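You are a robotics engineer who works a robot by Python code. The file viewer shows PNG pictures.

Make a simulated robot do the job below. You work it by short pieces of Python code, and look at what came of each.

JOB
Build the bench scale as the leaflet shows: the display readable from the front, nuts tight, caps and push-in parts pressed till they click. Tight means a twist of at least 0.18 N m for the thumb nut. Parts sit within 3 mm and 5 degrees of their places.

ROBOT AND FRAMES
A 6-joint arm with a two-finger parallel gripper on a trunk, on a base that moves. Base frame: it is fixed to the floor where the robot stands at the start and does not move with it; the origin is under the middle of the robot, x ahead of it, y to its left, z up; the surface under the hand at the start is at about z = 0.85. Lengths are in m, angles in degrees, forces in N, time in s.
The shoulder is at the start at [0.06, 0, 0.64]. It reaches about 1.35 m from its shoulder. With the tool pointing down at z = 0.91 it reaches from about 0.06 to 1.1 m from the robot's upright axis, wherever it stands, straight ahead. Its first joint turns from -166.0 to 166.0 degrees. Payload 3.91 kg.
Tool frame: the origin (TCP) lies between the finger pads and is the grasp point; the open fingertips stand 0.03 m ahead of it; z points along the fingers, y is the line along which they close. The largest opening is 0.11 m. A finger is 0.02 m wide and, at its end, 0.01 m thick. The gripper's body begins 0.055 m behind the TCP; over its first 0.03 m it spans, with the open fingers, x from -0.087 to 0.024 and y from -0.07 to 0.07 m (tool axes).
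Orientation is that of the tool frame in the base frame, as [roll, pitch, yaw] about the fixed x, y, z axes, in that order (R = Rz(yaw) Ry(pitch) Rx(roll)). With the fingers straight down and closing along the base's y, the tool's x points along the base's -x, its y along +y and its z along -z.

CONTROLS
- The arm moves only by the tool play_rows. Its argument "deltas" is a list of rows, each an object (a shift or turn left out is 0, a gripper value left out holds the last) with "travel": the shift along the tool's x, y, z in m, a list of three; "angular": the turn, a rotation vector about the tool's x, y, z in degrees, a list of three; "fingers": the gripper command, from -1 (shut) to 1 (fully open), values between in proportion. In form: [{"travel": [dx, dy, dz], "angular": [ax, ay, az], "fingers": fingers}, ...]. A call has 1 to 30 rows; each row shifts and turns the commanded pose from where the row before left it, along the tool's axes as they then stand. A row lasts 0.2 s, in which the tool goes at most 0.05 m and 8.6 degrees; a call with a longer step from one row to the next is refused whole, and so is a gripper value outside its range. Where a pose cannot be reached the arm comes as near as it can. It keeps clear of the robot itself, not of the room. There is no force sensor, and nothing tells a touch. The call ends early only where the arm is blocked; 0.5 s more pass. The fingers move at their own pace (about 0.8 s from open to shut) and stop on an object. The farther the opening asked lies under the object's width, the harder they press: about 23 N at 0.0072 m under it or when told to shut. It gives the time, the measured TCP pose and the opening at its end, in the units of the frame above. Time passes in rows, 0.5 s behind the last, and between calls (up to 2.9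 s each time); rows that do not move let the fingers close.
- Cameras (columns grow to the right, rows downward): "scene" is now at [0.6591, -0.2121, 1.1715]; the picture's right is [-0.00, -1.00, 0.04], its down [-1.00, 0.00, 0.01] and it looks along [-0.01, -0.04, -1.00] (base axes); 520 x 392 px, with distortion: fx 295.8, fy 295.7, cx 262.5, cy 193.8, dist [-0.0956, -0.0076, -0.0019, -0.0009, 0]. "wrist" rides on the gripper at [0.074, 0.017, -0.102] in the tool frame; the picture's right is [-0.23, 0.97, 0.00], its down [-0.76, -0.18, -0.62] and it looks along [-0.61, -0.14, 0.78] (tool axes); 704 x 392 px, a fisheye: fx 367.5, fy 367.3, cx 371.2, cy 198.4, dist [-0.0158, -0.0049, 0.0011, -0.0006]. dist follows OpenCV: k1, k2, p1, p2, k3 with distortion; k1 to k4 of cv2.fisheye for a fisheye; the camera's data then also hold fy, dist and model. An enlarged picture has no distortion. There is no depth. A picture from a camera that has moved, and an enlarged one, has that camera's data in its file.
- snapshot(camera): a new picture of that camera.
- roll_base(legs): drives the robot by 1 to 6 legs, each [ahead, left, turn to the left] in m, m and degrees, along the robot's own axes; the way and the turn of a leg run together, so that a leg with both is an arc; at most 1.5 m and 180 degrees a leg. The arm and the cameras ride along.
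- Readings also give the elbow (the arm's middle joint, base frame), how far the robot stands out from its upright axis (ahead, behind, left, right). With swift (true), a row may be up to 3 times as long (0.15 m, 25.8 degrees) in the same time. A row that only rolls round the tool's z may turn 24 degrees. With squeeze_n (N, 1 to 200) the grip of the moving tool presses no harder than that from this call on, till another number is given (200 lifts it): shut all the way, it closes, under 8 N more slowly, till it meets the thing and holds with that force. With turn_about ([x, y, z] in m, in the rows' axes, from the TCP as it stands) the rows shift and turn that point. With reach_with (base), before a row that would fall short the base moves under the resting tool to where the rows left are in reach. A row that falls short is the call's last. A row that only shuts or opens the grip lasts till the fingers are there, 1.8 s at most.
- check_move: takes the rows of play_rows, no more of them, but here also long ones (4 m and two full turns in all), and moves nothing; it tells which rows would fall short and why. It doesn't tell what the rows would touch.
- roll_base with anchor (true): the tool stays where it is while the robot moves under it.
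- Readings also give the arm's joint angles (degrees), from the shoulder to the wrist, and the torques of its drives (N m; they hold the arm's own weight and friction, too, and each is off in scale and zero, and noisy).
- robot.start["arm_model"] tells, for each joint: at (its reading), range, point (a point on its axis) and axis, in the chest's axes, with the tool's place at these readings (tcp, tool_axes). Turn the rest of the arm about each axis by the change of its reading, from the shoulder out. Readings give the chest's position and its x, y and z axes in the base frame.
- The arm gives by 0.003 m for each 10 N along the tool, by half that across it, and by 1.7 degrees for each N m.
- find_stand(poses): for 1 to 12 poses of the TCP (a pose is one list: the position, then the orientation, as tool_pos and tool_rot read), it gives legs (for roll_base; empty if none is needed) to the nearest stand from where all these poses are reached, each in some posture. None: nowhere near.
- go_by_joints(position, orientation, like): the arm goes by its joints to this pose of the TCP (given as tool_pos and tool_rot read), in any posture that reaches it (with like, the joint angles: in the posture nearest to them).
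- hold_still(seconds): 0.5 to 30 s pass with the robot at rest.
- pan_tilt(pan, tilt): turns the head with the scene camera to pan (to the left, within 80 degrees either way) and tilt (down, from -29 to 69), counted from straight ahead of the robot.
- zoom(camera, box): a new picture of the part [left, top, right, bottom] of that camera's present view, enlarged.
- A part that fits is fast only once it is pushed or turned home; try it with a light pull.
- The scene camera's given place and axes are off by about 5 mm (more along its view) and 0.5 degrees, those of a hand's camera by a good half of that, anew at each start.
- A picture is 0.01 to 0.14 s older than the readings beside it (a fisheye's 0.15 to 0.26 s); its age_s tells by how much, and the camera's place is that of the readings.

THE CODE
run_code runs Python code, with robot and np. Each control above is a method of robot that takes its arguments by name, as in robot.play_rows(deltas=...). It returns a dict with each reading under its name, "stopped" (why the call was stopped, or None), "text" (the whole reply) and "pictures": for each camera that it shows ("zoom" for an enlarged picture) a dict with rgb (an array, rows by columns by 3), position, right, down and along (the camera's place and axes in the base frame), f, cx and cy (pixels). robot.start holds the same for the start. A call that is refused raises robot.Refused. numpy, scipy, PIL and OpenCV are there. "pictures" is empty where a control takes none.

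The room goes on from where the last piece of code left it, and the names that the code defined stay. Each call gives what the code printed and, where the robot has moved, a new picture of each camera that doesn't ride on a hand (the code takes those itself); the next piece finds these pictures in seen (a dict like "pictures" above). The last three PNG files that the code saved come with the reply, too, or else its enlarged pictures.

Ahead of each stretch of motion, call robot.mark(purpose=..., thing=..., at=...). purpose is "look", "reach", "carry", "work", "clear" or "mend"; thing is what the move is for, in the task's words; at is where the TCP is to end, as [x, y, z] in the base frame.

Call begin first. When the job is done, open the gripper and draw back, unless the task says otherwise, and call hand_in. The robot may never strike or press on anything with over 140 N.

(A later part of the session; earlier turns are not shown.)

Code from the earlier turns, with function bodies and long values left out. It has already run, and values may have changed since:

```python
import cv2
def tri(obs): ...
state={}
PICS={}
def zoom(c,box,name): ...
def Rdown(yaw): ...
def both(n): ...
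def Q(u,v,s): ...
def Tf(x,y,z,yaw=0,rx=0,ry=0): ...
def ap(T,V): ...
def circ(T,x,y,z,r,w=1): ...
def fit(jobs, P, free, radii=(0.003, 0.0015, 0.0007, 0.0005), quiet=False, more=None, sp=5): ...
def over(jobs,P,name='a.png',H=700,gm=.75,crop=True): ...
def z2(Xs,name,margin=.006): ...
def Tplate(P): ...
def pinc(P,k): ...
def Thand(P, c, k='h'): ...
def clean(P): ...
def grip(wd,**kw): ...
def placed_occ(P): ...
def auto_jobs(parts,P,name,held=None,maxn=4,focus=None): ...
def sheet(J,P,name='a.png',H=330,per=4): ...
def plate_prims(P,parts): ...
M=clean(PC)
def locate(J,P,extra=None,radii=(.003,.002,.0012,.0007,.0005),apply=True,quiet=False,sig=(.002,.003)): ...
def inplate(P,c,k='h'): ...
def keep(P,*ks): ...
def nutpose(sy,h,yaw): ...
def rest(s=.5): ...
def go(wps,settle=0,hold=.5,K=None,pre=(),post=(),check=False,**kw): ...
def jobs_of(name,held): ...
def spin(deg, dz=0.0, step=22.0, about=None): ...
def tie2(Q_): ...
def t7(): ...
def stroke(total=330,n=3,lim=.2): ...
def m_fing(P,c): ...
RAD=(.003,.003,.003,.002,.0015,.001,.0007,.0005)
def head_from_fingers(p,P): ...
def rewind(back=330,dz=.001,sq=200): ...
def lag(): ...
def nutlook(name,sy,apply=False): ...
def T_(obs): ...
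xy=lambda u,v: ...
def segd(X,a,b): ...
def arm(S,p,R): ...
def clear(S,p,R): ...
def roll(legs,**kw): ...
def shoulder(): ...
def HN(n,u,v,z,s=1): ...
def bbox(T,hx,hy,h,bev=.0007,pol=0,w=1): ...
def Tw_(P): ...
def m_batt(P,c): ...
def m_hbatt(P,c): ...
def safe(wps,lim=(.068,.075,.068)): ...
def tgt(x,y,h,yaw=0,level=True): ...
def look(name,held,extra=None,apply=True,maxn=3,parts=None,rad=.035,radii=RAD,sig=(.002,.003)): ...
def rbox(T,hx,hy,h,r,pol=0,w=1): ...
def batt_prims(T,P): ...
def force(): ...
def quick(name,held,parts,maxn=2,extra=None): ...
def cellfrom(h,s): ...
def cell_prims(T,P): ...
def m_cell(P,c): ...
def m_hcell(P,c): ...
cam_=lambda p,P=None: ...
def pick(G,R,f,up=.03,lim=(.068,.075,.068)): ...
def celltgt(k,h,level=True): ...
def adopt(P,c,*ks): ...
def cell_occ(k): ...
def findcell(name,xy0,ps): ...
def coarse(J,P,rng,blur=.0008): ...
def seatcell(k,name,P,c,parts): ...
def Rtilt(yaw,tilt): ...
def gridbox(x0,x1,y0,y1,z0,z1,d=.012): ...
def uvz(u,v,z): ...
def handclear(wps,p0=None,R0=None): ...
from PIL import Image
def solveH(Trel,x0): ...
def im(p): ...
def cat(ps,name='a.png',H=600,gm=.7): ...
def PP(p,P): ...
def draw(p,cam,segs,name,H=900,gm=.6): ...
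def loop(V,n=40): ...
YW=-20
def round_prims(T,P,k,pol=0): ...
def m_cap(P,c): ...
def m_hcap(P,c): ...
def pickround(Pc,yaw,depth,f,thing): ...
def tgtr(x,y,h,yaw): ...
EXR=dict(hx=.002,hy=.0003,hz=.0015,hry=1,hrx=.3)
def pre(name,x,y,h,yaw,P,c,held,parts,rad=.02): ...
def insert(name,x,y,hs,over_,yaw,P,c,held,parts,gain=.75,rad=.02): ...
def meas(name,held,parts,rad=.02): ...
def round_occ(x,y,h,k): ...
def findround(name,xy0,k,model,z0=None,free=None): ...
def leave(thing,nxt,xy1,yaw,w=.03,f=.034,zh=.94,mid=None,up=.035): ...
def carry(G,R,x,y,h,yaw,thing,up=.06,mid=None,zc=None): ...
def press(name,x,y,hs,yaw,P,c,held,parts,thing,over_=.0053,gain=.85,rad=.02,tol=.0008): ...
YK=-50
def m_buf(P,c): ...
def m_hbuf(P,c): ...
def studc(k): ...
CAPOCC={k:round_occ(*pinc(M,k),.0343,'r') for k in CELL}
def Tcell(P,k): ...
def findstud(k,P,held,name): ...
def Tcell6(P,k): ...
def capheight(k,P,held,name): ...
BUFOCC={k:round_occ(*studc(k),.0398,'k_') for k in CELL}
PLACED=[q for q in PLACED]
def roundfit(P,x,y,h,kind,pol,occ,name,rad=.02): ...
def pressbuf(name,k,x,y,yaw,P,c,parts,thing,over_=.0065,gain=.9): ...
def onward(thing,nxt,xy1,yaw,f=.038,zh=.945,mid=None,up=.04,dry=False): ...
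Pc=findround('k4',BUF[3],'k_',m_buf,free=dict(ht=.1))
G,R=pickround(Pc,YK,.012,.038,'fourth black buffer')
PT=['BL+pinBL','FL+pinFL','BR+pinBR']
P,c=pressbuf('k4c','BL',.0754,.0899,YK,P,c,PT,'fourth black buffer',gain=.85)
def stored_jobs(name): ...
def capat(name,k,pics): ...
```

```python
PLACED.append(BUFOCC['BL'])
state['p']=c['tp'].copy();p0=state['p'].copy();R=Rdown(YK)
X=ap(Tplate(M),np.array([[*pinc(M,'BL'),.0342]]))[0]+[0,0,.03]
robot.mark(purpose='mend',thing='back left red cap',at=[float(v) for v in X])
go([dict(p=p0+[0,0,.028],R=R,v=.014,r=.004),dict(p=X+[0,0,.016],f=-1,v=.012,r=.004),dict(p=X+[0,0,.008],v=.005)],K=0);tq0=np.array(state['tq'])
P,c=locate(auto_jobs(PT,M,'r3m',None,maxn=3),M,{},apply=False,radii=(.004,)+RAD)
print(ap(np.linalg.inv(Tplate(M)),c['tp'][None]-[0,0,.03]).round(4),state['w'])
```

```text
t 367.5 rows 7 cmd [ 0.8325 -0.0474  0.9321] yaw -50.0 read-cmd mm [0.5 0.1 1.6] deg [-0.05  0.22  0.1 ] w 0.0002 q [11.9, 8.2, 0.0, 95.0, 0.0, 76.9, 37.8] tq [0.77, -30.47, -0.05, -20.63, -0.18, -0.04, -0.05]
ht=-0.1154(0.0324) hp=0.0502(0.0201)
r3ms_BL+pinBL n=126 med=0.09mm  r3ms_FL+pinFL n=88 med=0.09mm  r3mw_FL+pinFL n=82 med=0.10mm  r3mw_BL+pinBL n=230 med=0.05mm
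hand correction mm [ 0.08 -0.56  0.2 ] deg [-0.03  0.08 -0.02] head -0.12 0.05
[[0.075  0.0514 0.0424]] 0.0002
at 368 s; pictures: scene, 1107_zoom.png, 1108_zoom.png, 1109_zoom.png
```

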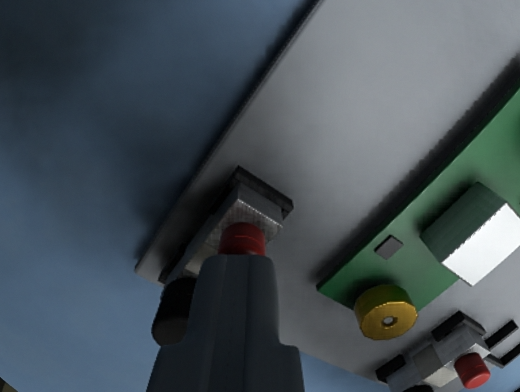

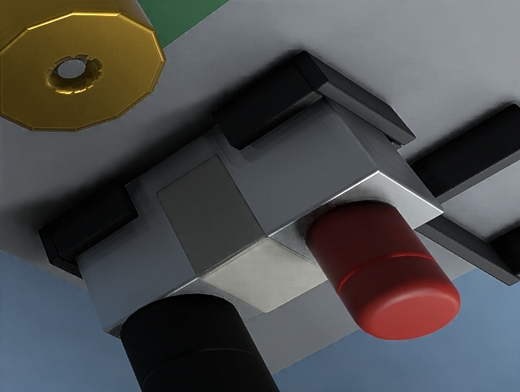

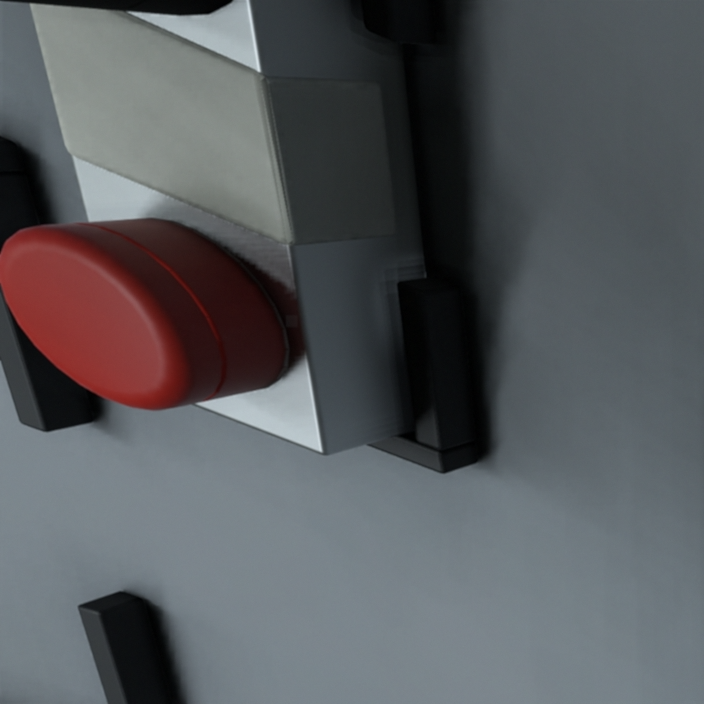

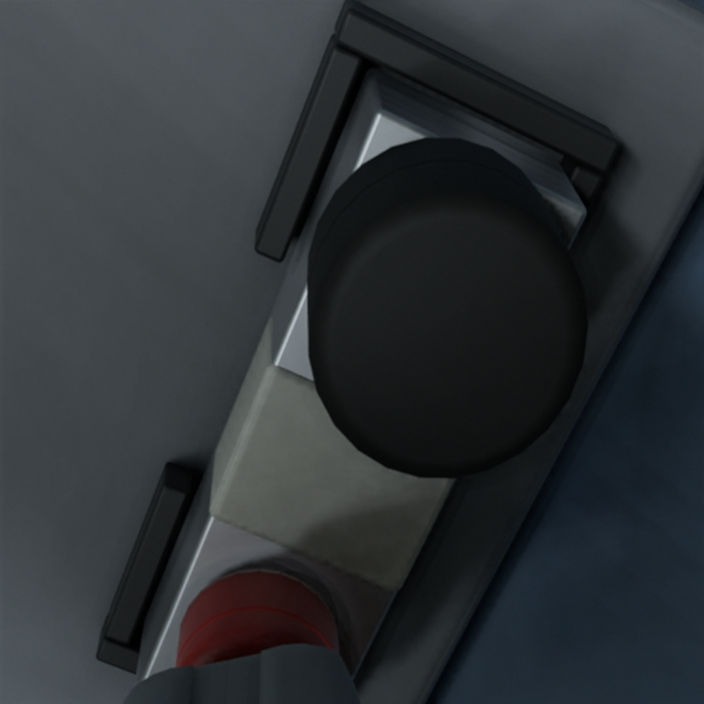

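```python
def caph(k,name,parts):
    P,c=locate(auto_jobs(parts,M,name,None,maxn=3),M,{},apply=False,radii=(.004,)+RAD)
    Q_,J=roundfit(P,*pinc(M,k),.0347,'r',2,lambda P,c:BUFOCC[k](P),name+'c',.016);sheet(J,Q_,'b.png',H=400);return Q_,c
Q_,c=caph('BL','r3n',PT)
pz=state['p'].copy()
robot.mark(purpose='work',thing='back left red cap',at=[float(v) for v in X])
go([dict(p=pz+[0,.0003,-.0082-.0068],v=.004)],K=0);print('force',force())
go([dict(p=pz+[0,0,.004],v=.008)],K=0)
Q_,c=caph('BL','r3o',PT)
```

```text
ht=-0.1179(0.0332) hp=0.0504(0.0201)
r3ns_BL+pinBL n=126 med=0.09mm  r3ns_FL+pinFL n=88 med=0.09mm  r3nw_FL+pinFL n=82 med=0.12mm  r3nw_BL+pinBL n=230 med=0.05mm
hand correction mm [ 0.08 -0.56  0.18] deg [-0.03  0.08 -0.03] head -0.12 0.05
ox=-0.0002(0.0001) oy=-0.0001(0.0001) oz=0.0357(0.0002)
r3ncs n=45 med=0.03mm  r3ncw n=59 med=0.03mm
t 369.1 rows 4 cmd [ 0.8325 -0.0471  0.9171] yaw -50.0 read-cmd mm [-0.2 -0.1  6.9] deg [ 0.08  0.06 -0.  ] w 0.0002 q [11.9, 8.4, 0.0, 95.7, 0.0, 75.9, 37.9] tq [0.49, -19.67, -0.2, -12.52, 0.04, -0.16, -0.05]
force 15.6
t 370.7 rows 3 cmd [ 0.8325 -0.0474  0.9361] yaw -50.0 read-cmd mm [-0.2 -0.8  0.1] deg [0.17 0.27 0.2 ] w 0.0002 q [11.9, 8.1, 0.0, 94.8, 0.0, 77.2, 37.8] tq [0.28, -30.48, 0.13, -20.91, -0.1, -0.06, -0.05]
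ht=-0.1183(0.0314) hp=0.0433(0.0196)
r3os_BL+pinBL n=125 med=0.08mm  r3os_FL+pinFL n=91 med=0.08mm  r3ow_FL+pinFL n=85 med=0.12mm  r3ow_BL+pinBL n=228 med=0.05mm
hand correction mm [-0.48 -0.43 -0.72] deg [-0.02  0.09 -0.02] head -0.12 0.04
ox=-0.0001(0.0001) oy=-0.0000(0.0001) oz=0.0345(0.0002)
r3ocs n=58 med=0.03mm  r3ocw n=66 med=0.03mm
at 371 s; pictures: scene, b.png
```

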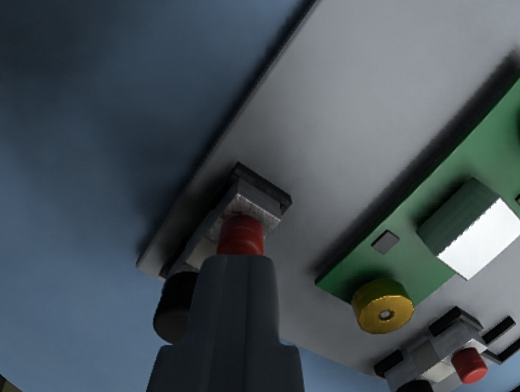

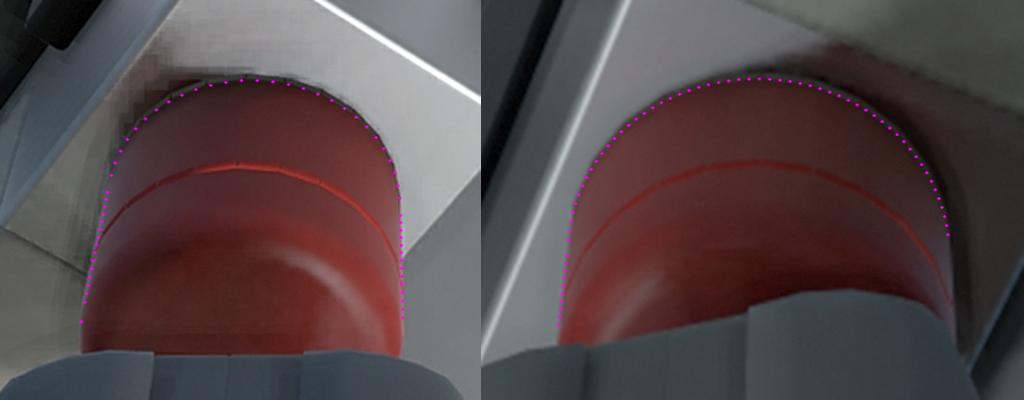

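```python
state['p']=c['tp'].copy()
X=ap(Tplate(M),np.array([[*pinc(M,'BR'),.0342]]))[0]+[0,0,.03]
robot.mark(purpose='look',thing='back right red cap',at=[float(v) for v in X+[0,0,.013]])
go([dict(p=(state['p']+X)/2+[0,0,.012],r=.02),dict(p=X+[0,0,.013],v=.025)],K=0);tq0=np.array(state['tq'])
PT=['BR+pinBR','bat','FR+pinFR']
Q_,c=caph('BR','r4q',PT)
```

```text
t 373.1 rows 6 cmd [ 0.8429 -0.1911  0.9371] yaw -50.0 read-cmd mm [-0.1  0.8 -0.3] deg [0.17 0.27 0.2 ] w 0.0002 q [22.8, 13.2, 0.0, 88.0, 0.0, 78.9, 26.9] tq [0.59, -35.13, 0.14, -20.05, -0.18, -0.15, -0.02]
ht=-0.1341(0.0262) hp=0.0463(0.0159)
r4qs_BR+pinBR n=114 med=0.11mm  r4qs_bat n=128 med=0.10mm  r4qs_FR+pinFR n=96 med=0.09mm  r4qw_FR+pinFR n=177 med=0.06mm  r4qw_bat n=168 med=0.08mm  r4qw_BR+pinBR n=210 med=0.12mm
hand correction mm [-0.86 -0.25  0.34] deg [0.03 0.1  0.  ] head -0.13 0.05
ox=-0.0001(0.0001) oy=0.0001(0.0001) oz=0.0346(0.0002)
r4qcs n=60 med=0.09mm  r4qcw n=69 med=0.06mm
at 373 s; pictures: scene, b.png
```

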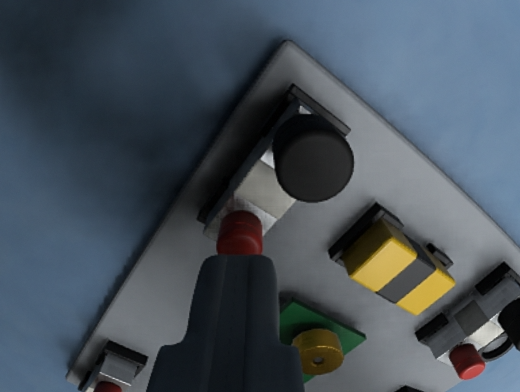

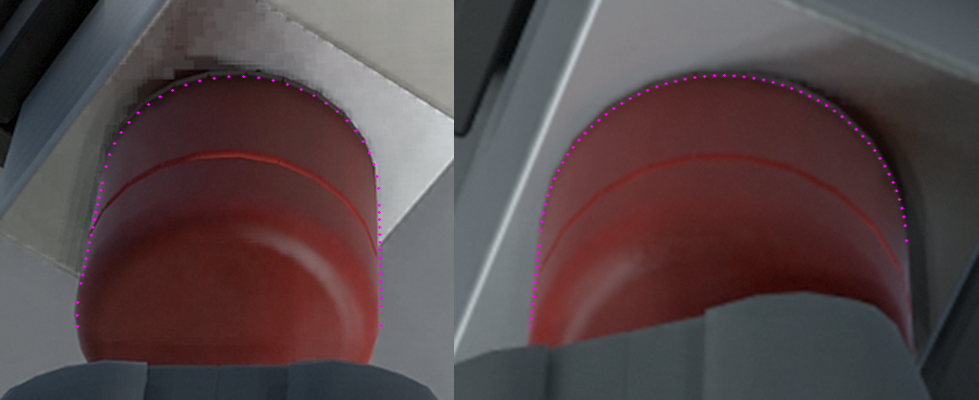

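```python
P=Q_
Qb,J=roundfit(P,*studc('BR'),.040,'k_',1,lambda P,c:CAPOCC['BR'](P),'k1z2',.02)
a,b=z2(ap(Tplate(M),np.array([[0,-.11,.01]])),'batz',.036)
mod=lambda P,c:batt_prims(Tplate(P)@Tf(P['ox'],-.11+P['oy'],P['oz'],P['oyaw']),P)
J2=[(p,mod,lambda P,c:plate_prims(P,['bat'])) for p in (a,b)]
Qc=fit(J2,dict(P,ox=0.,oy=0.,oz=.0205,oyaw=0.),dict(ox=.0007,oy=.0007,oz=.003,oyaw=.7),radii=(.002,.0015,.001,.0007,.0005))
sheet(J+J2,Qc,'a.png',H=400)
```

```text
ox=0.0008(0.0001) oy=-0.0007(0.0001) oz=0.0406(0.0003)
k1z2s n=140 med=0.03mm
ox=-0.0001(0.0001) oy=0.0004(0.0001) oz=0.0196(0.0001) oyaw=0.1995(0.1934)
batzs n=176 med=0.09mm  batzw n=235 med=0.06mm
at 373 s; pictures: a.png
```

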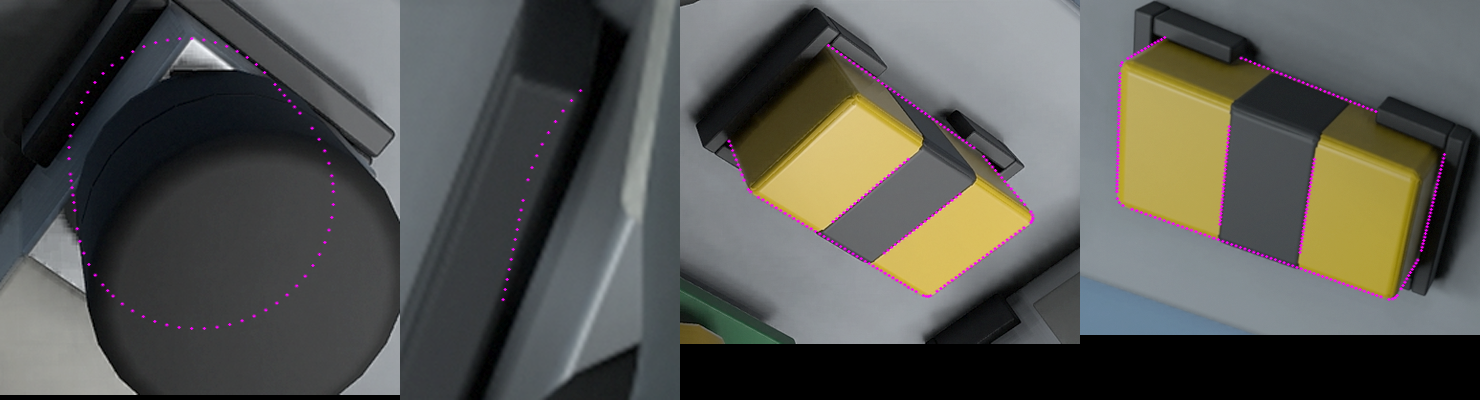

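```python
state['p']=c['tp'].copy()
LV=(.746,-.5615)
p0=state['p'].copy();H1=np.array([*LV,.945])
wps=[dict(p=p0+[-.003,-.012,.028],R=state['R'],v=.02,r=.02,f=.042),dict(p=H1+[.006,.02,.014],R=Rdown(YW),r=.02),dict(p=H1,v=.025)]
handclear(wps);safe(wps);handclear([dict(p=H1-[0,0,.06])],H1,Rdown(YW))
robot.mark(purpose='reach',thing='level',at=[float(v) for v in H1])
go(wps)
a,b=z2([[*LV,.86]],'lvz',.025)
cat([a,b],gm=.8)
```

```text
11 {'fing/table': 65, 'fing/platter': 55}
clearance mm [107. 248. 107.]
3 {'body/platter': 58, 'head/table': 55, 'fing/table': 5, 'fing/platter': 50}
t 377.1 rows 11 cmd [ 0.746  -0.5615  0.945 ] yaw -20.0 read-cmd mm [ 3.5 -1.   0.7] deg [ 0.07  0.19 -0.2 ] w 0.0421 q [48.5, 28.1, 0.0, 65.3, -0.1, 86.6, -28.6] tq [0.74, -48.26, -0.01, -20.41, 0.06, -0.09, 0.01]
at 377 s; pictures: scene, a.png
```

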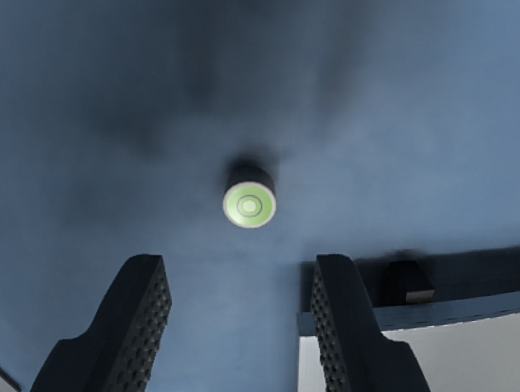

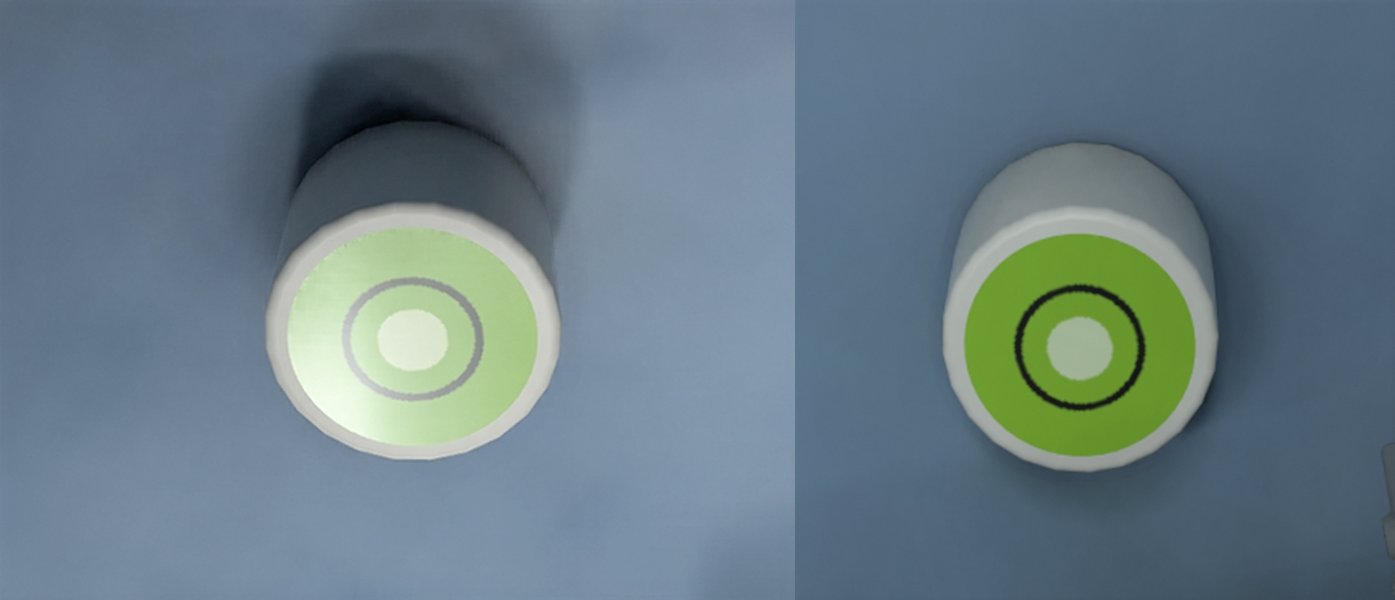

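```python
def level_prims(T,P): return round_prims(T,P,'l',0)+[circ(T,0,0,.0002,P['lg'],1.2),circ(T,0,0,.0002,P['lb'],1.2)]
def m_lev(P,c): return level_prims(Tw_(P),P)
def m_hlev(P,c): return level_prims(Thand(P,c),P)
M.update(lR=.012,lH=.019,lF=.001,lg=.0101,lb=.0028)
X_,e_=tri([(cam_(a),Q(413,340,600/a['rgb'].shape[0])),(cam_(b),Q(1080-795,348,600/b['rgb'].shape[0]))]);print(X_,e_)
Jc=[(a,m_lev),(b,m_lev)]
Pc=dict(M,x=X_[0],y=X_[1],z=X_[2],yaw=0)
Pc=clean(fit(Jc,Pc,dict(x=.003,y=.003,z=.003,lR=.001,lH=.004,lF=.0005,lg=.001,lb=.001,ht=.1,hp=.1),radii=(.001,.001,.0007,.0007,.0005,.0005)))
over(Jc,Pc,H=450)
a0,b0=both('lvv');z1=zoom('scene',[330,220,520,392],'pl_h');z2_=zoom('wrist',[0,0,330,300],'pl_i');z3=zoom('scene',[370,240,460,330],'pl_j')
cat([z1,z3,a0],'b.png',H=480,gm=.55)
```

```text
[ 0.7452 -0.5624  0.8682] [array([-0.1, -0. ]), array([-0.1,  0. ])]
x=0.7452(0.0002) y=-0.5625(0.0001) z=0.8680(0.0005) lR=0.0119(0.0001) lH=0.0171(0.0003) lF=0.0010(0.0002) lg=0.0100(0.0000) lb=0.0028(0.0001) ht=-0.1888(0.0962) hp=-0.0052(0.0230)
lvzs n=200 med=0.03mm  lvzw n=388 med=0.02mm
at 377 s; pictures: a.png
```

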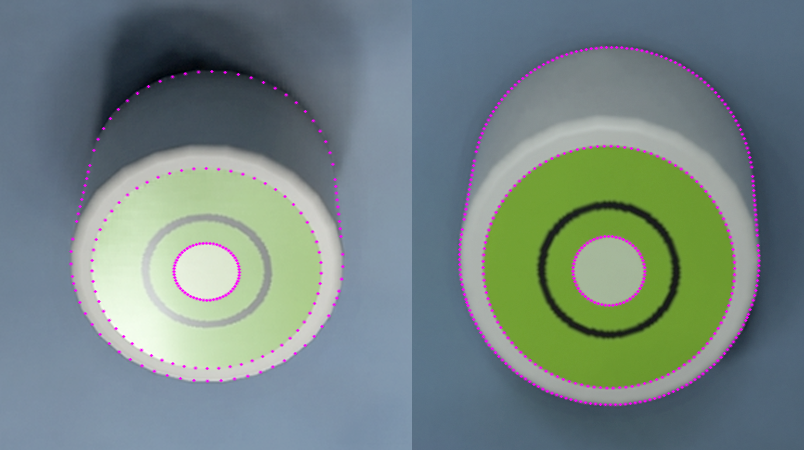

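View /workdir/runs/start0/b.png

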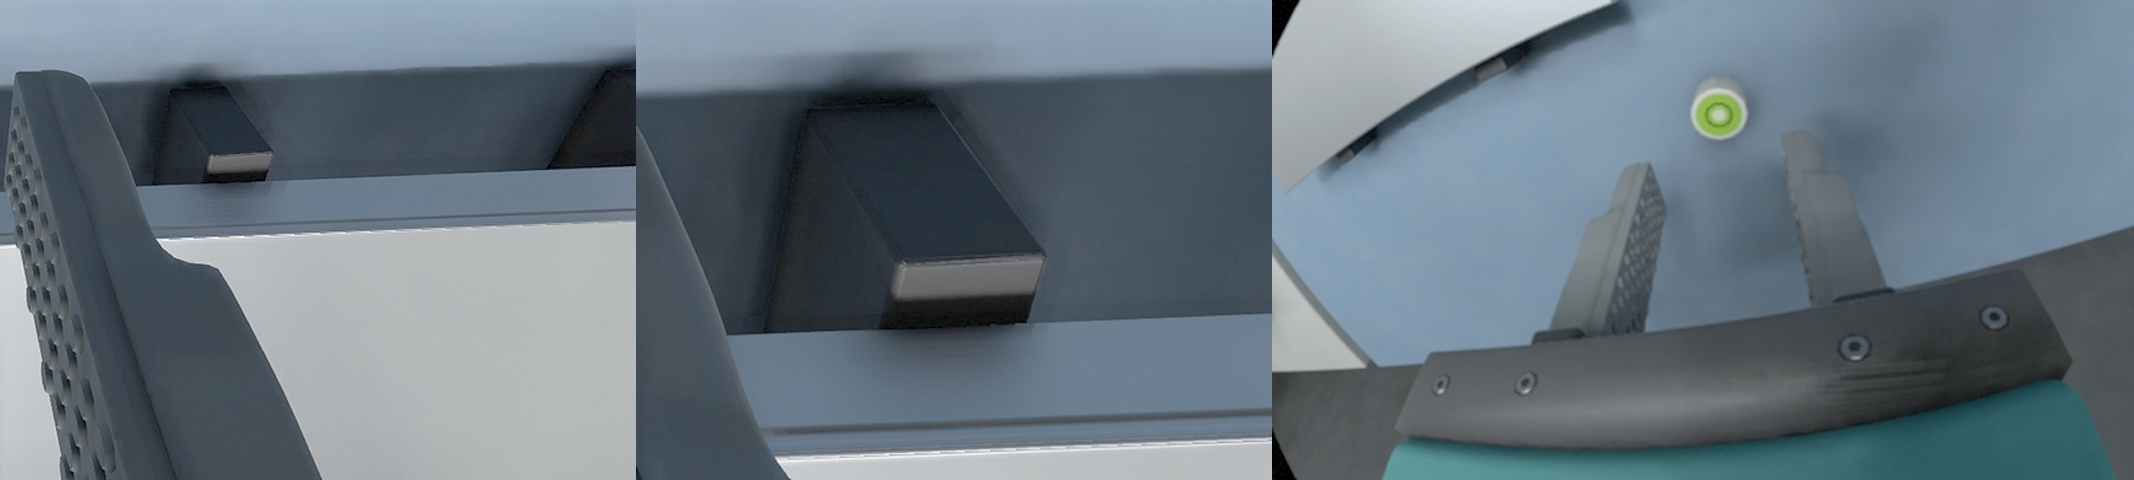

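```python
M.update(lR=.0119,lH=.0175,lF=.001,lg=.01,lb=.0028,ht=-.16,hp=.02)
G,R=pickround(Pc,YW,.0082,.040,'level');rest(.5)
a1,b1=both('lvw');z1=zoom('scene',[330,250,520,392],'pl_k');z2_=zoom('wrist',[0,0,330,260],'pl_l')
off=state['rp']-state['p'];print(off);state['p']=state['p']+off*[.5,.5,0];G=state['p'].copy()
RG=(-.128,-.10)
carry(G,R,*RG,.030,YW,'level',up=.075,mid=[dict(p=[.66,-.36,.965],r=.05)])
PT=['ring','FR+pinFR','disp']
EXL=dict(hx=.002,hy=.0003,hz=.0015,hry=1,hrx=.5)
P,c=look('lva',m_hlev,extra=EXL,apply=False,rad=.026,parts=PT,radii=(.004,)+RAD)
```

```text
clearance mm [ 96. 246. 106.]
t 378.5 rows 3 cmd [ 0.7452 -0.5625  0.8898] yaw -20.0 read-cmd mm [2.1 2.2 0.6] deg [ 0.1   0.28 -0.2 ] w 0.0399 q [48.5, 28.1, 0.0, 71.1, -0.1, 80.8, -28.5] tq [0.36, -48.16, 0.07, -20.4, -0.07, -0.19, 0.02]
t 379.0 grip cmd [ 0.7452 -0.5625  0.8898] yaw -20.0 read-cmd mm [1.3 1.7 0.3] deg [ 0.04  0.41 -0.1 ] w 0.0221 q [48.5, 28.2, 0.0, 71.0, -0.1, 80.9, -28.6] tq [0.63, -47.93, 0.01, -20.04, 0.05, -0.05, -0.07]
[0.0013 0.0017 0.0004]
13 {'fing/table': 31, 'fing/platter': 50}
clearance mm [100. 248. 107.]
t 383.2 rows 13 cmd [ 0.641  -0.2137  0.9117] yaw -20.0 read-cmd mm [1.1 0.  0.2] deg [ 0.14  0.38 -0.1 ] w 0.0221 q [33.0, -2.2, 0.0, 109.1, 0.0, 73.3, -13.1] tq [0.58, -20.46, 0.27, -20.65, -0.01, -0.09, -0.11]
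ht=-0.1506(0.0274) hp=0.0289(0.0144) hx=-0.0001(0.0001) hy=-0.0001(0.0001) hz=-0.0216(0.0001) hry=-0.1691(0.3185) hrx=0.0273(0.3177)
lvas_FR+pinFR n=43 med=0.03mm  lvas_ring n=165 med=0.12mm  lvas_disp n=190 med=0.07mm  lvaw_disp n=301 med=0.05mm  lvaw_ring n=173 med=0.08mm  lvaw_FR+pinFR n=86 med=0.10mm  lvazs n=175 med=0.05mm  lvazw n=227 med=0.05mm
hand correction mm [-0.35  0.51 -0.07] deg [ 0.1   0.1  -0.21] head -0.15 0.03
part in plate [-0.1282 -0.0995  0.0302] [  0.09   0.08 -24.38]
at 383 s; pictures: scene, a.png
```

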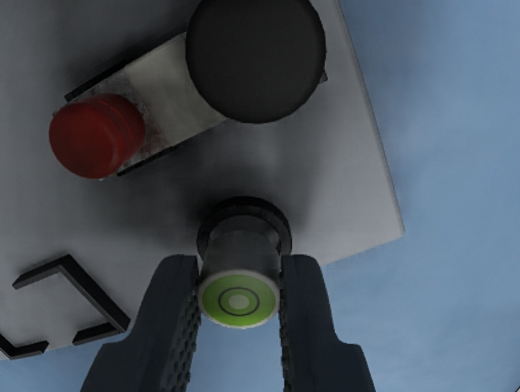

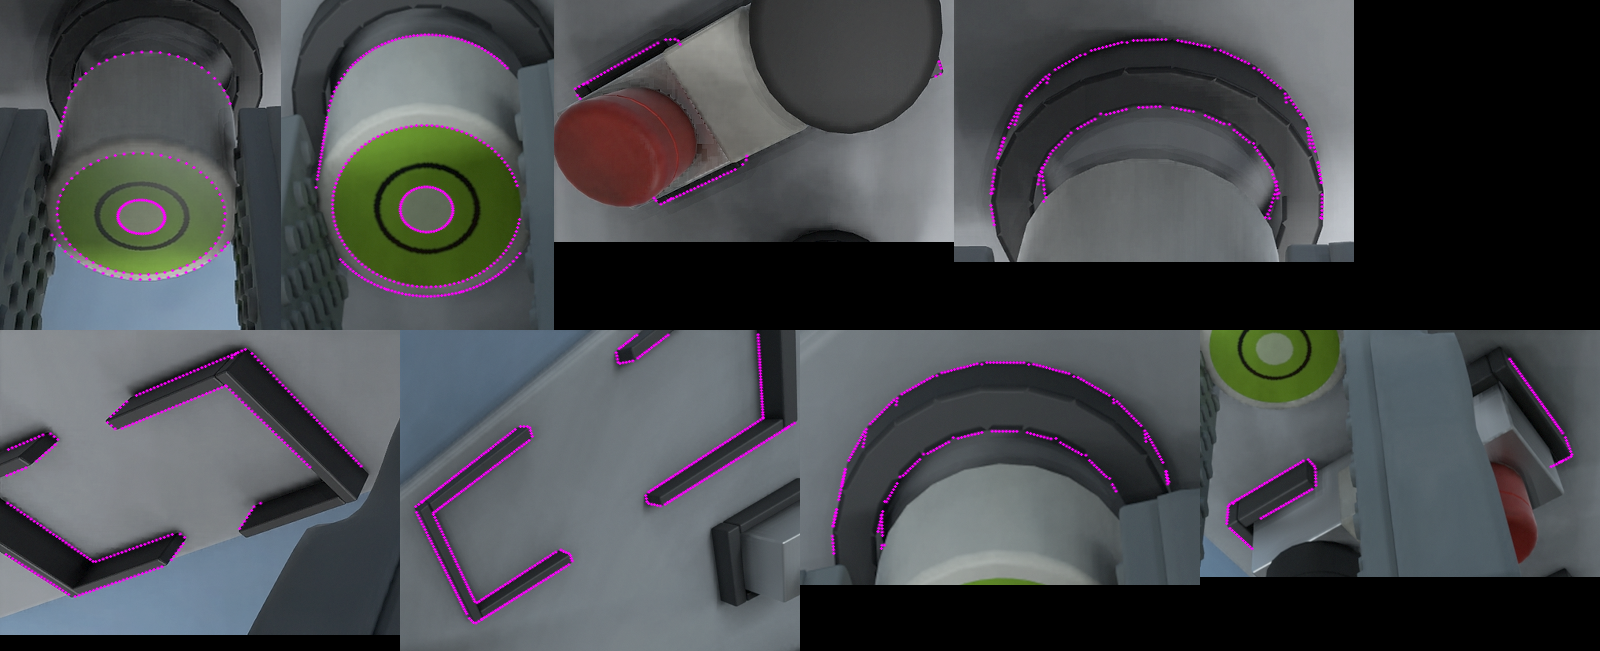

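```python
adopt(P,c,'hx','hy','hz')
P1,R1=tgtr(-.128,-.0999,.0255,YW)
go([dict(p=P1,R=R1,v=.003)],K=0)
P,c=look('lvb',m_hlev,extra=EXL,apply=False,rad=.026,parts=PT);print(force())
a,b=z2(ap(Tplate(M),np.array([[-.128,-.1,.006]])),'lvb2',.02);cat([a,b],'b.png',gm=.5)
```

```text
t 384.5 rows 2 cmd [ 0.6411 -0.2136  0.907 ] yaw -20.0 read-cmd mm [1.6 0.2 0.4] deg [ 0.06 -0.13  0.4 ] w 0.0221 q [33.1, -2.3, 0.0, 109.7, 0.1, 72.4, -13.7] tq [0.4, -20.64, -0.17, -20.35, 0.01, -0.17, -0.1]
ht=-0.0921(0.0235) hp=0.0538(0.0142) hx=-0.0001(0.0001) hy=-0.0001(0.0001) hz=-0.0217(0.0001) hry=-0.1692(0.3131) hrx=0.0379(0.3237)
lvbs_FR+pinFR n=41 med=0.07mm  lvbs_ring n=144 med=0.18mm  lvbs_disp n=184 med=0.10mm  lvbw_disp n=334 med=0.04mm  lvbw_ring n=157 med=0.07mm  lvbw_FR+pinFR n=87 med=0.10mm  lvbzs n=175 med=0.07mm  lvbzw n=226 med=0.04mm
hand correction mm [-0.2   0.13  0.16] deg [0.   0.   0.23] head -0.09 0.05
part in plate [-0.1281 -0.0998  0.0255] [  0.04  -0.17 -23.92]
0.1
at 384 s; pictures: scene, a.png, b.png
```

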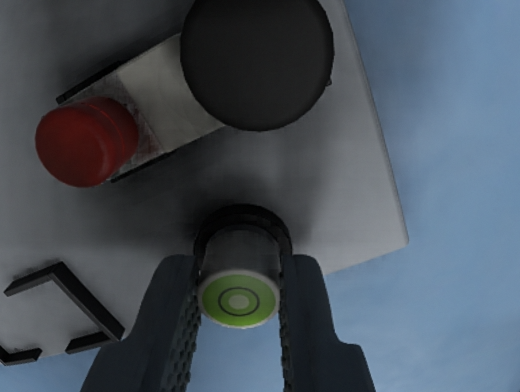

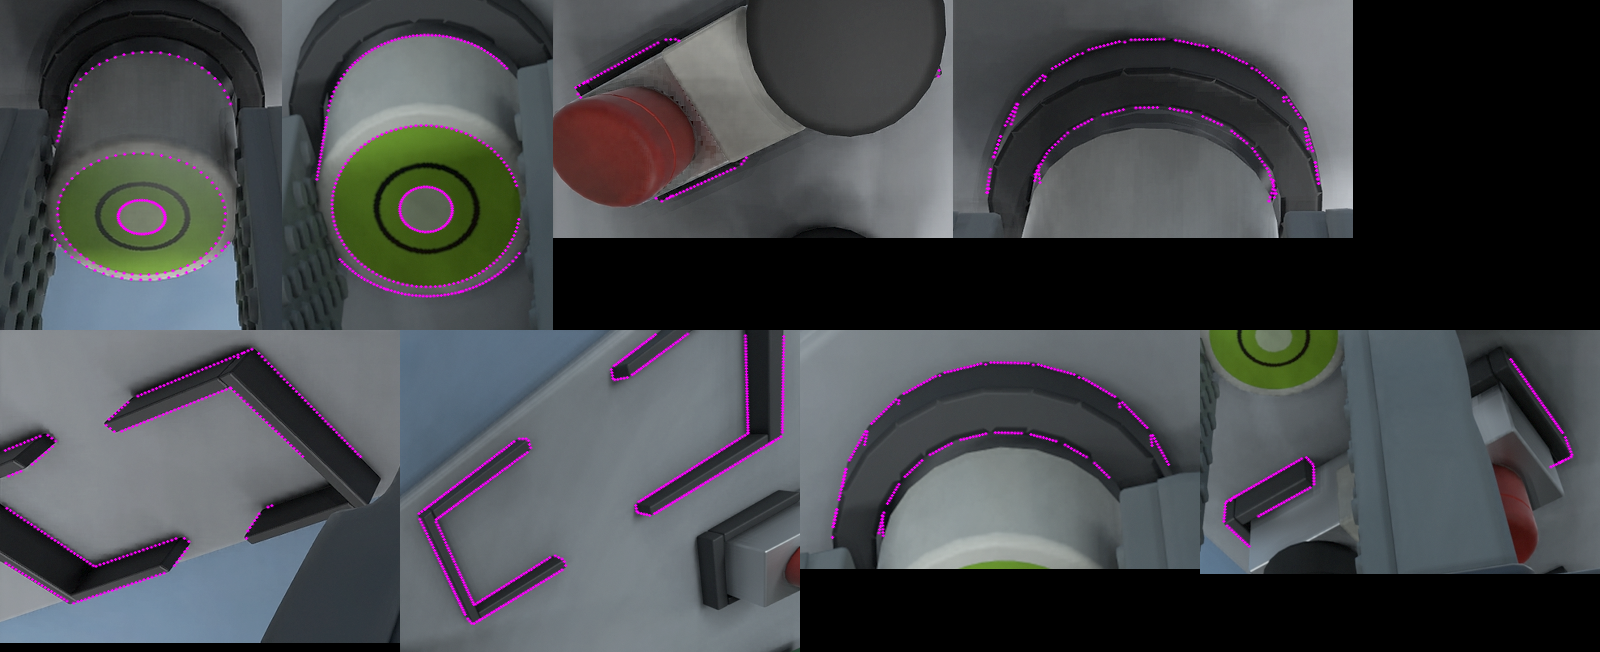

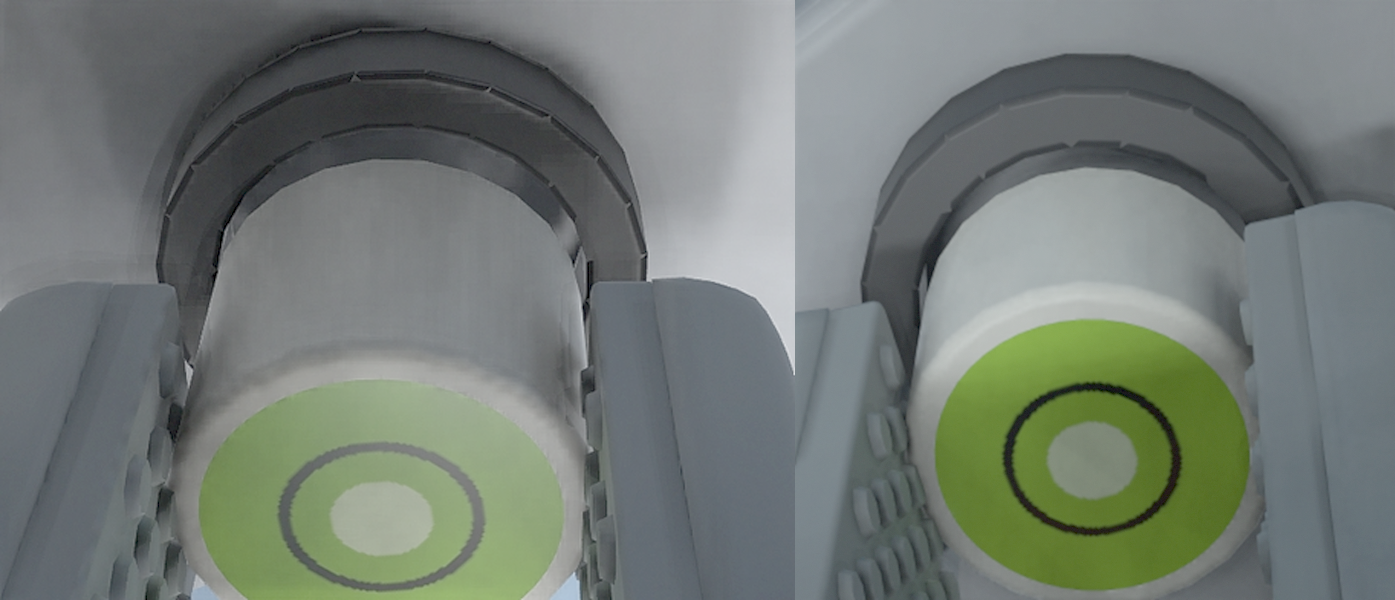

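```python
adopt(P,c,'hx','hy','hz');pz=state['p'].copy()
def meas(name,held,parts,rad=.02,ex=None):
    return look(name,held,extra=ex or EXR,apply=False,rad=rad,parts=parts,maxn=2,sig=(.006,.004),radii=(.008,.006,.004)+RAD)
robot.mark(purpose='work',thing='level',at=[float(v) for v in pz-[0,0,.0075]])
go([dict(p=pz-[0,0,.0090],v=.003)],K=0);print('force',force())
P,c=meas('lvc',m_hlev,PT,.026,EXL)
```

```text
t 386.0 rows 4 cmd [ 0.6409 -0.2134  0.8981] yaw -19.8 read-cmd mm [0.2 0.  1.5] deg [-0.07 -0.19  0.27] w 0.0221 q [33.1, -2.2, 0.0, 110.4, 0.0, 71.5, -13.7] tq [1.93, -20.77, -0.45, -17.89, 0.04, 0.48, -0.12]
force 2.2
ht=-0.1650(0.0388) hp=-0.0129(0.0238) hx=-0.0001(0.0001) hy=-0.0001(0.0001) hz=-0.0215(0.0001) hry=0.1300(0.3787) hrx=0.0638(0.3642)
lvcs_FR+pinFR n=61 med=0.09mm  lvcs_ring n=114 med=0.11mm  lvcw_disp n=337 med=0.04mm  lvcw_ring n=134 med=0.06mm  lvczs n=176 med=0.03mm  lvczw n=227 med=0.05mm
hand correction mm [ 0.09 -0.32  1.16] deg [0.05 0.01 0.07] head -0.17 -0.01
part in plate [-0.1281 -0.1     0.0179] [  0.11   0.16 -23.85]
at 386 s; pictures: scene, a.png
```

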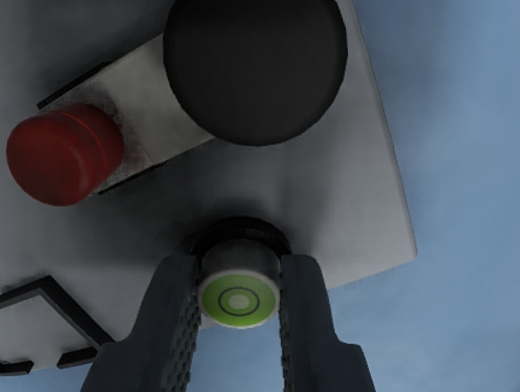

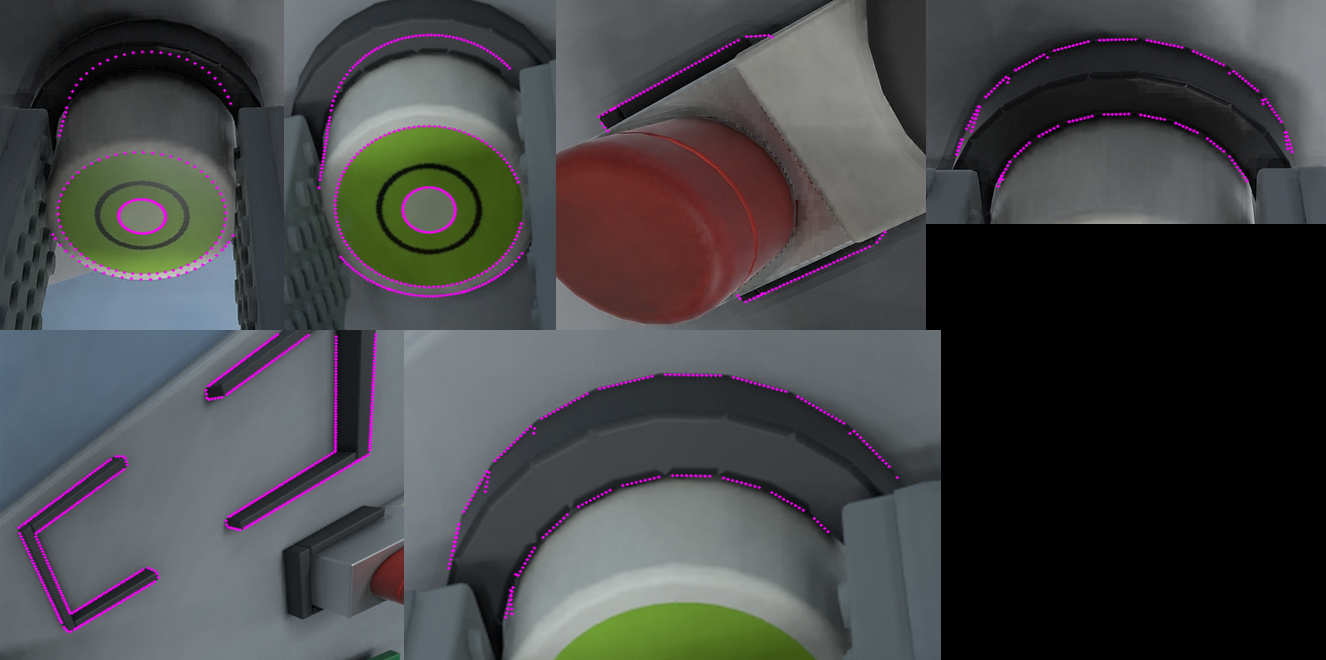

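```python
keep(P,'hx','hy','hz');pz=state['p'].copy()
go([dict(p=pz-[0,0,.0058],v=.003)],K=0);print('force',force())
P,c=meas('lvd',m_hlev,PT,.026,EXL);keep(P,'hx','hy','hz')
p=pz.copy();p[2]=c['tp'][2]+.0017
go([dict(p=p,v=.003)],K=0);print('pull force',force())
P,c=meas('lve',m_hlev,PT,.026,EXL)
```

```text
t 387.1 rows 2 cmd [ 0.6409 -0.2134  0.8923] yaw -19.8 read-cmd mm [0.3 0.1 7.3] deg [-0.16 -0.16  0.27] w 0.0221 q [33.0, -2.1, 0.0, 110.4, -0.1, 71.4, -13.5] tq [-0.64, -12.01, -0.12, -12.15, 0.33, 0.07, -0.06]
force 15.4
ht=-0.1791(0.0391) hp=-0.0173(0.0242) hx=-0.0001(0.0001) hy=-0.0001(0.0001) hz=-0.0215(0.0001) hry=0.3992(0.3946) hrx=0.1025(0.3671)
lvds_FR+pinFR n=58 med=0.09mm  lvds_ring n=90 med=0.19mm  lvdw_disp n=330 med=0.04mm  lvdw_ring n=129 med=0.07mm  lvdzs n=176 med=0.03mm  lvdzw n=227 med=0.05mm
hand correction mm [ 0.14 -0.26  6.84] deg [-0.07 -0.02  0.09] head -0.18 -0.02
part in plate [-0.128  -0.1     0.0178] [  0.04   0.36 -23.83]
t 388.4 rows 3 cmd [ 0.6409 -0.2134  0.9009] yaw -19.8 read-cmd mm [ 0.3  0.1 -1.3] deg [-0.16 -0.16  0.27] w 0.0221 q [33.0, -2.2, 0.0, 110.4, -0.1, 71.4, -13.6] tq [0.36, -23.74, -0.15, -20.56, 0.34, 0.7, -0.08]
pull force -2.9
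ht=-0.1864(0.0384) hp=-0.0254(0.0233) hx=-0.0001(0.0001) hy=-0.0000(0.0001) hz=-0.0214(0.0001) hry=0.3613(0.3899) hrx=0.1021(0.3633)
lves_FR+pinFR n=63 med=0.07mm  lves_ring n=114 med=0.11mm  lvew_disp n=340 med=0.04mm  lvew_ring n=134 med=0.07mm  lvezs n=174 med=0.03mm  lvezw n=227 med=0.05mm
hand correction mm [ 0.14 -0.24 -1.67] deg [-0.08 -0.02  0.09] head -0.19 -0.03
part in plate [-0.128  -0.1     0.0179] [  0.03   0.32 -23.83]
at 388 s; pictures: scene, a.png
```

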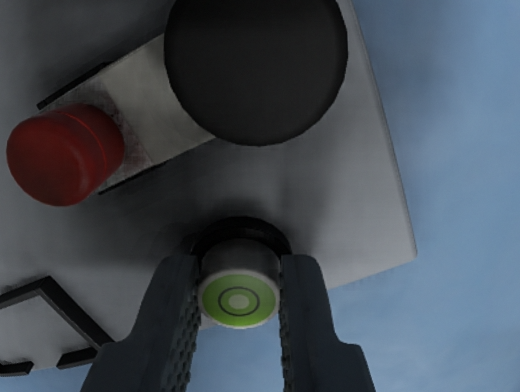

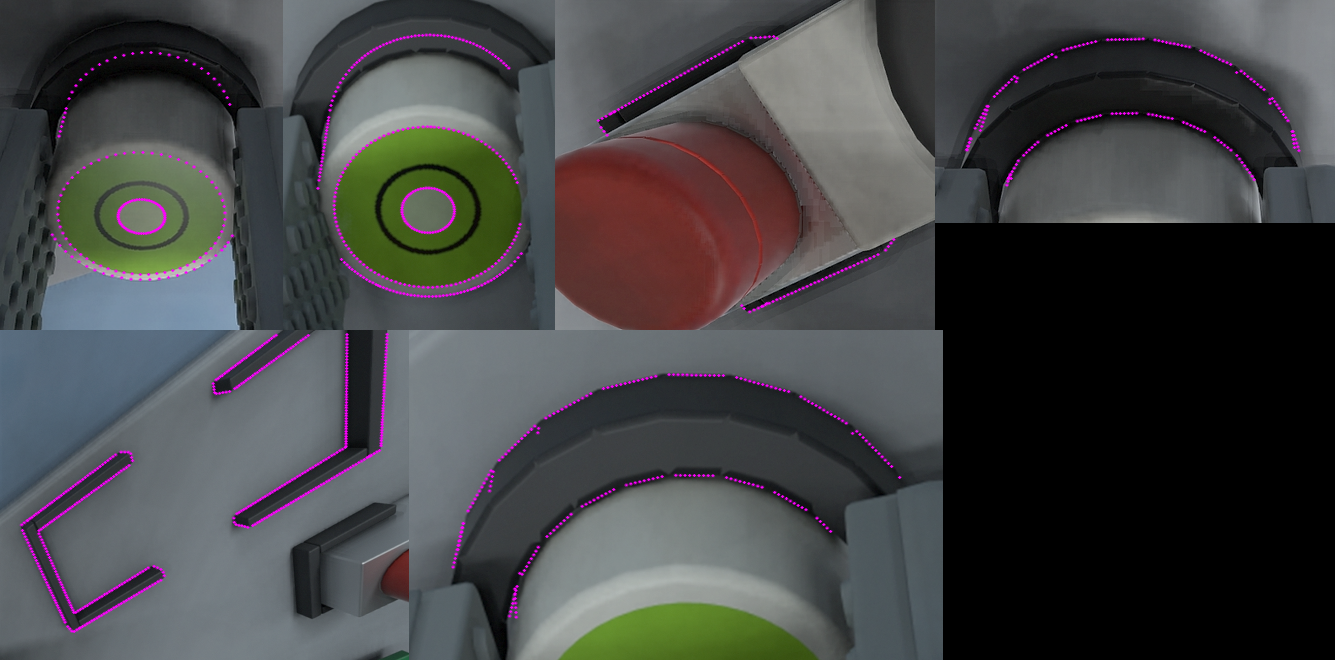

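```python
robot.mark(purpose='clear',thing='level',at=[float(v) for v in state['p']])
grip(.033);rest(.5)
P,c=look('lvf',m_hlev,extra=dict(hx=.002,hy=.002,hz=.002,hry=1,hrx=1),apply=False,rad=.026,parts=PT,maxn=2,sig=(.004,.004),radii=(.005,.004)+RAD)
Q_,J=roundfit(P,*pinc(M,'FR'),.0345,'r',2,lambda P,c:[],'lvfc',.016)
x=PICS['k3vs']['rgb'][215:335,0:140];Image.fromarray((255*(cv2.resize(x,None,fx=6,fy=6,interpolation=cv2.INTER_CUBIC)/255.)**.6).astype(np.uint8)).save('b.png')
cat([PICS['s4_0']],'c.png',H=500)
```

```text
t 389.1 grip cmd [ 0.6409 -0.2134  0.9009] yaw -19.8 read-cmd mm [-1.2  0.1  0.9] deg [-0.16 -0.16  0.27] w 0.0333 q [33.0, -2.3, 0.0, 110.3, -0.1, 71.6, -13.5] tq [0.88, -20.21, -0.5, -20.49, 0.05, -0.07, -0.09]
ht=-0.1587(0.0340) hp=-0.0145(0.0198) hx=0.0009(0.0001) hy=-0.0005(0.0001) hz=-0.0232(0.0001) hry=0.3022(0.3940) hrx=0.2265(0.4168)
lvfs_FR+pinFR n=65 med=0.09mm  lvfs_ring n=150 med=0.12mm  lvfw_disp n=339 med=0.04mm  lvfw_ring n=206 med=0.07mm  lvfzs n=202 med=0.03mm  lvfzw n=279 med=0.06mm
hand correction mm [-0.62  0.47 -0.02] deg [-0.    0.03  0.09] head -0.16 -0.01
part in plate [-0.128  -0.1     0.0178] [  0.22   0.33 -23.83]
ox=0.0003(0.0001) oy=0.0001(0.0002) oz=0.0334(0.0002)
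lvfcs n=144 med=0.03mm
at 390 s; pictures: scene, a.png, b.png, c.png
```

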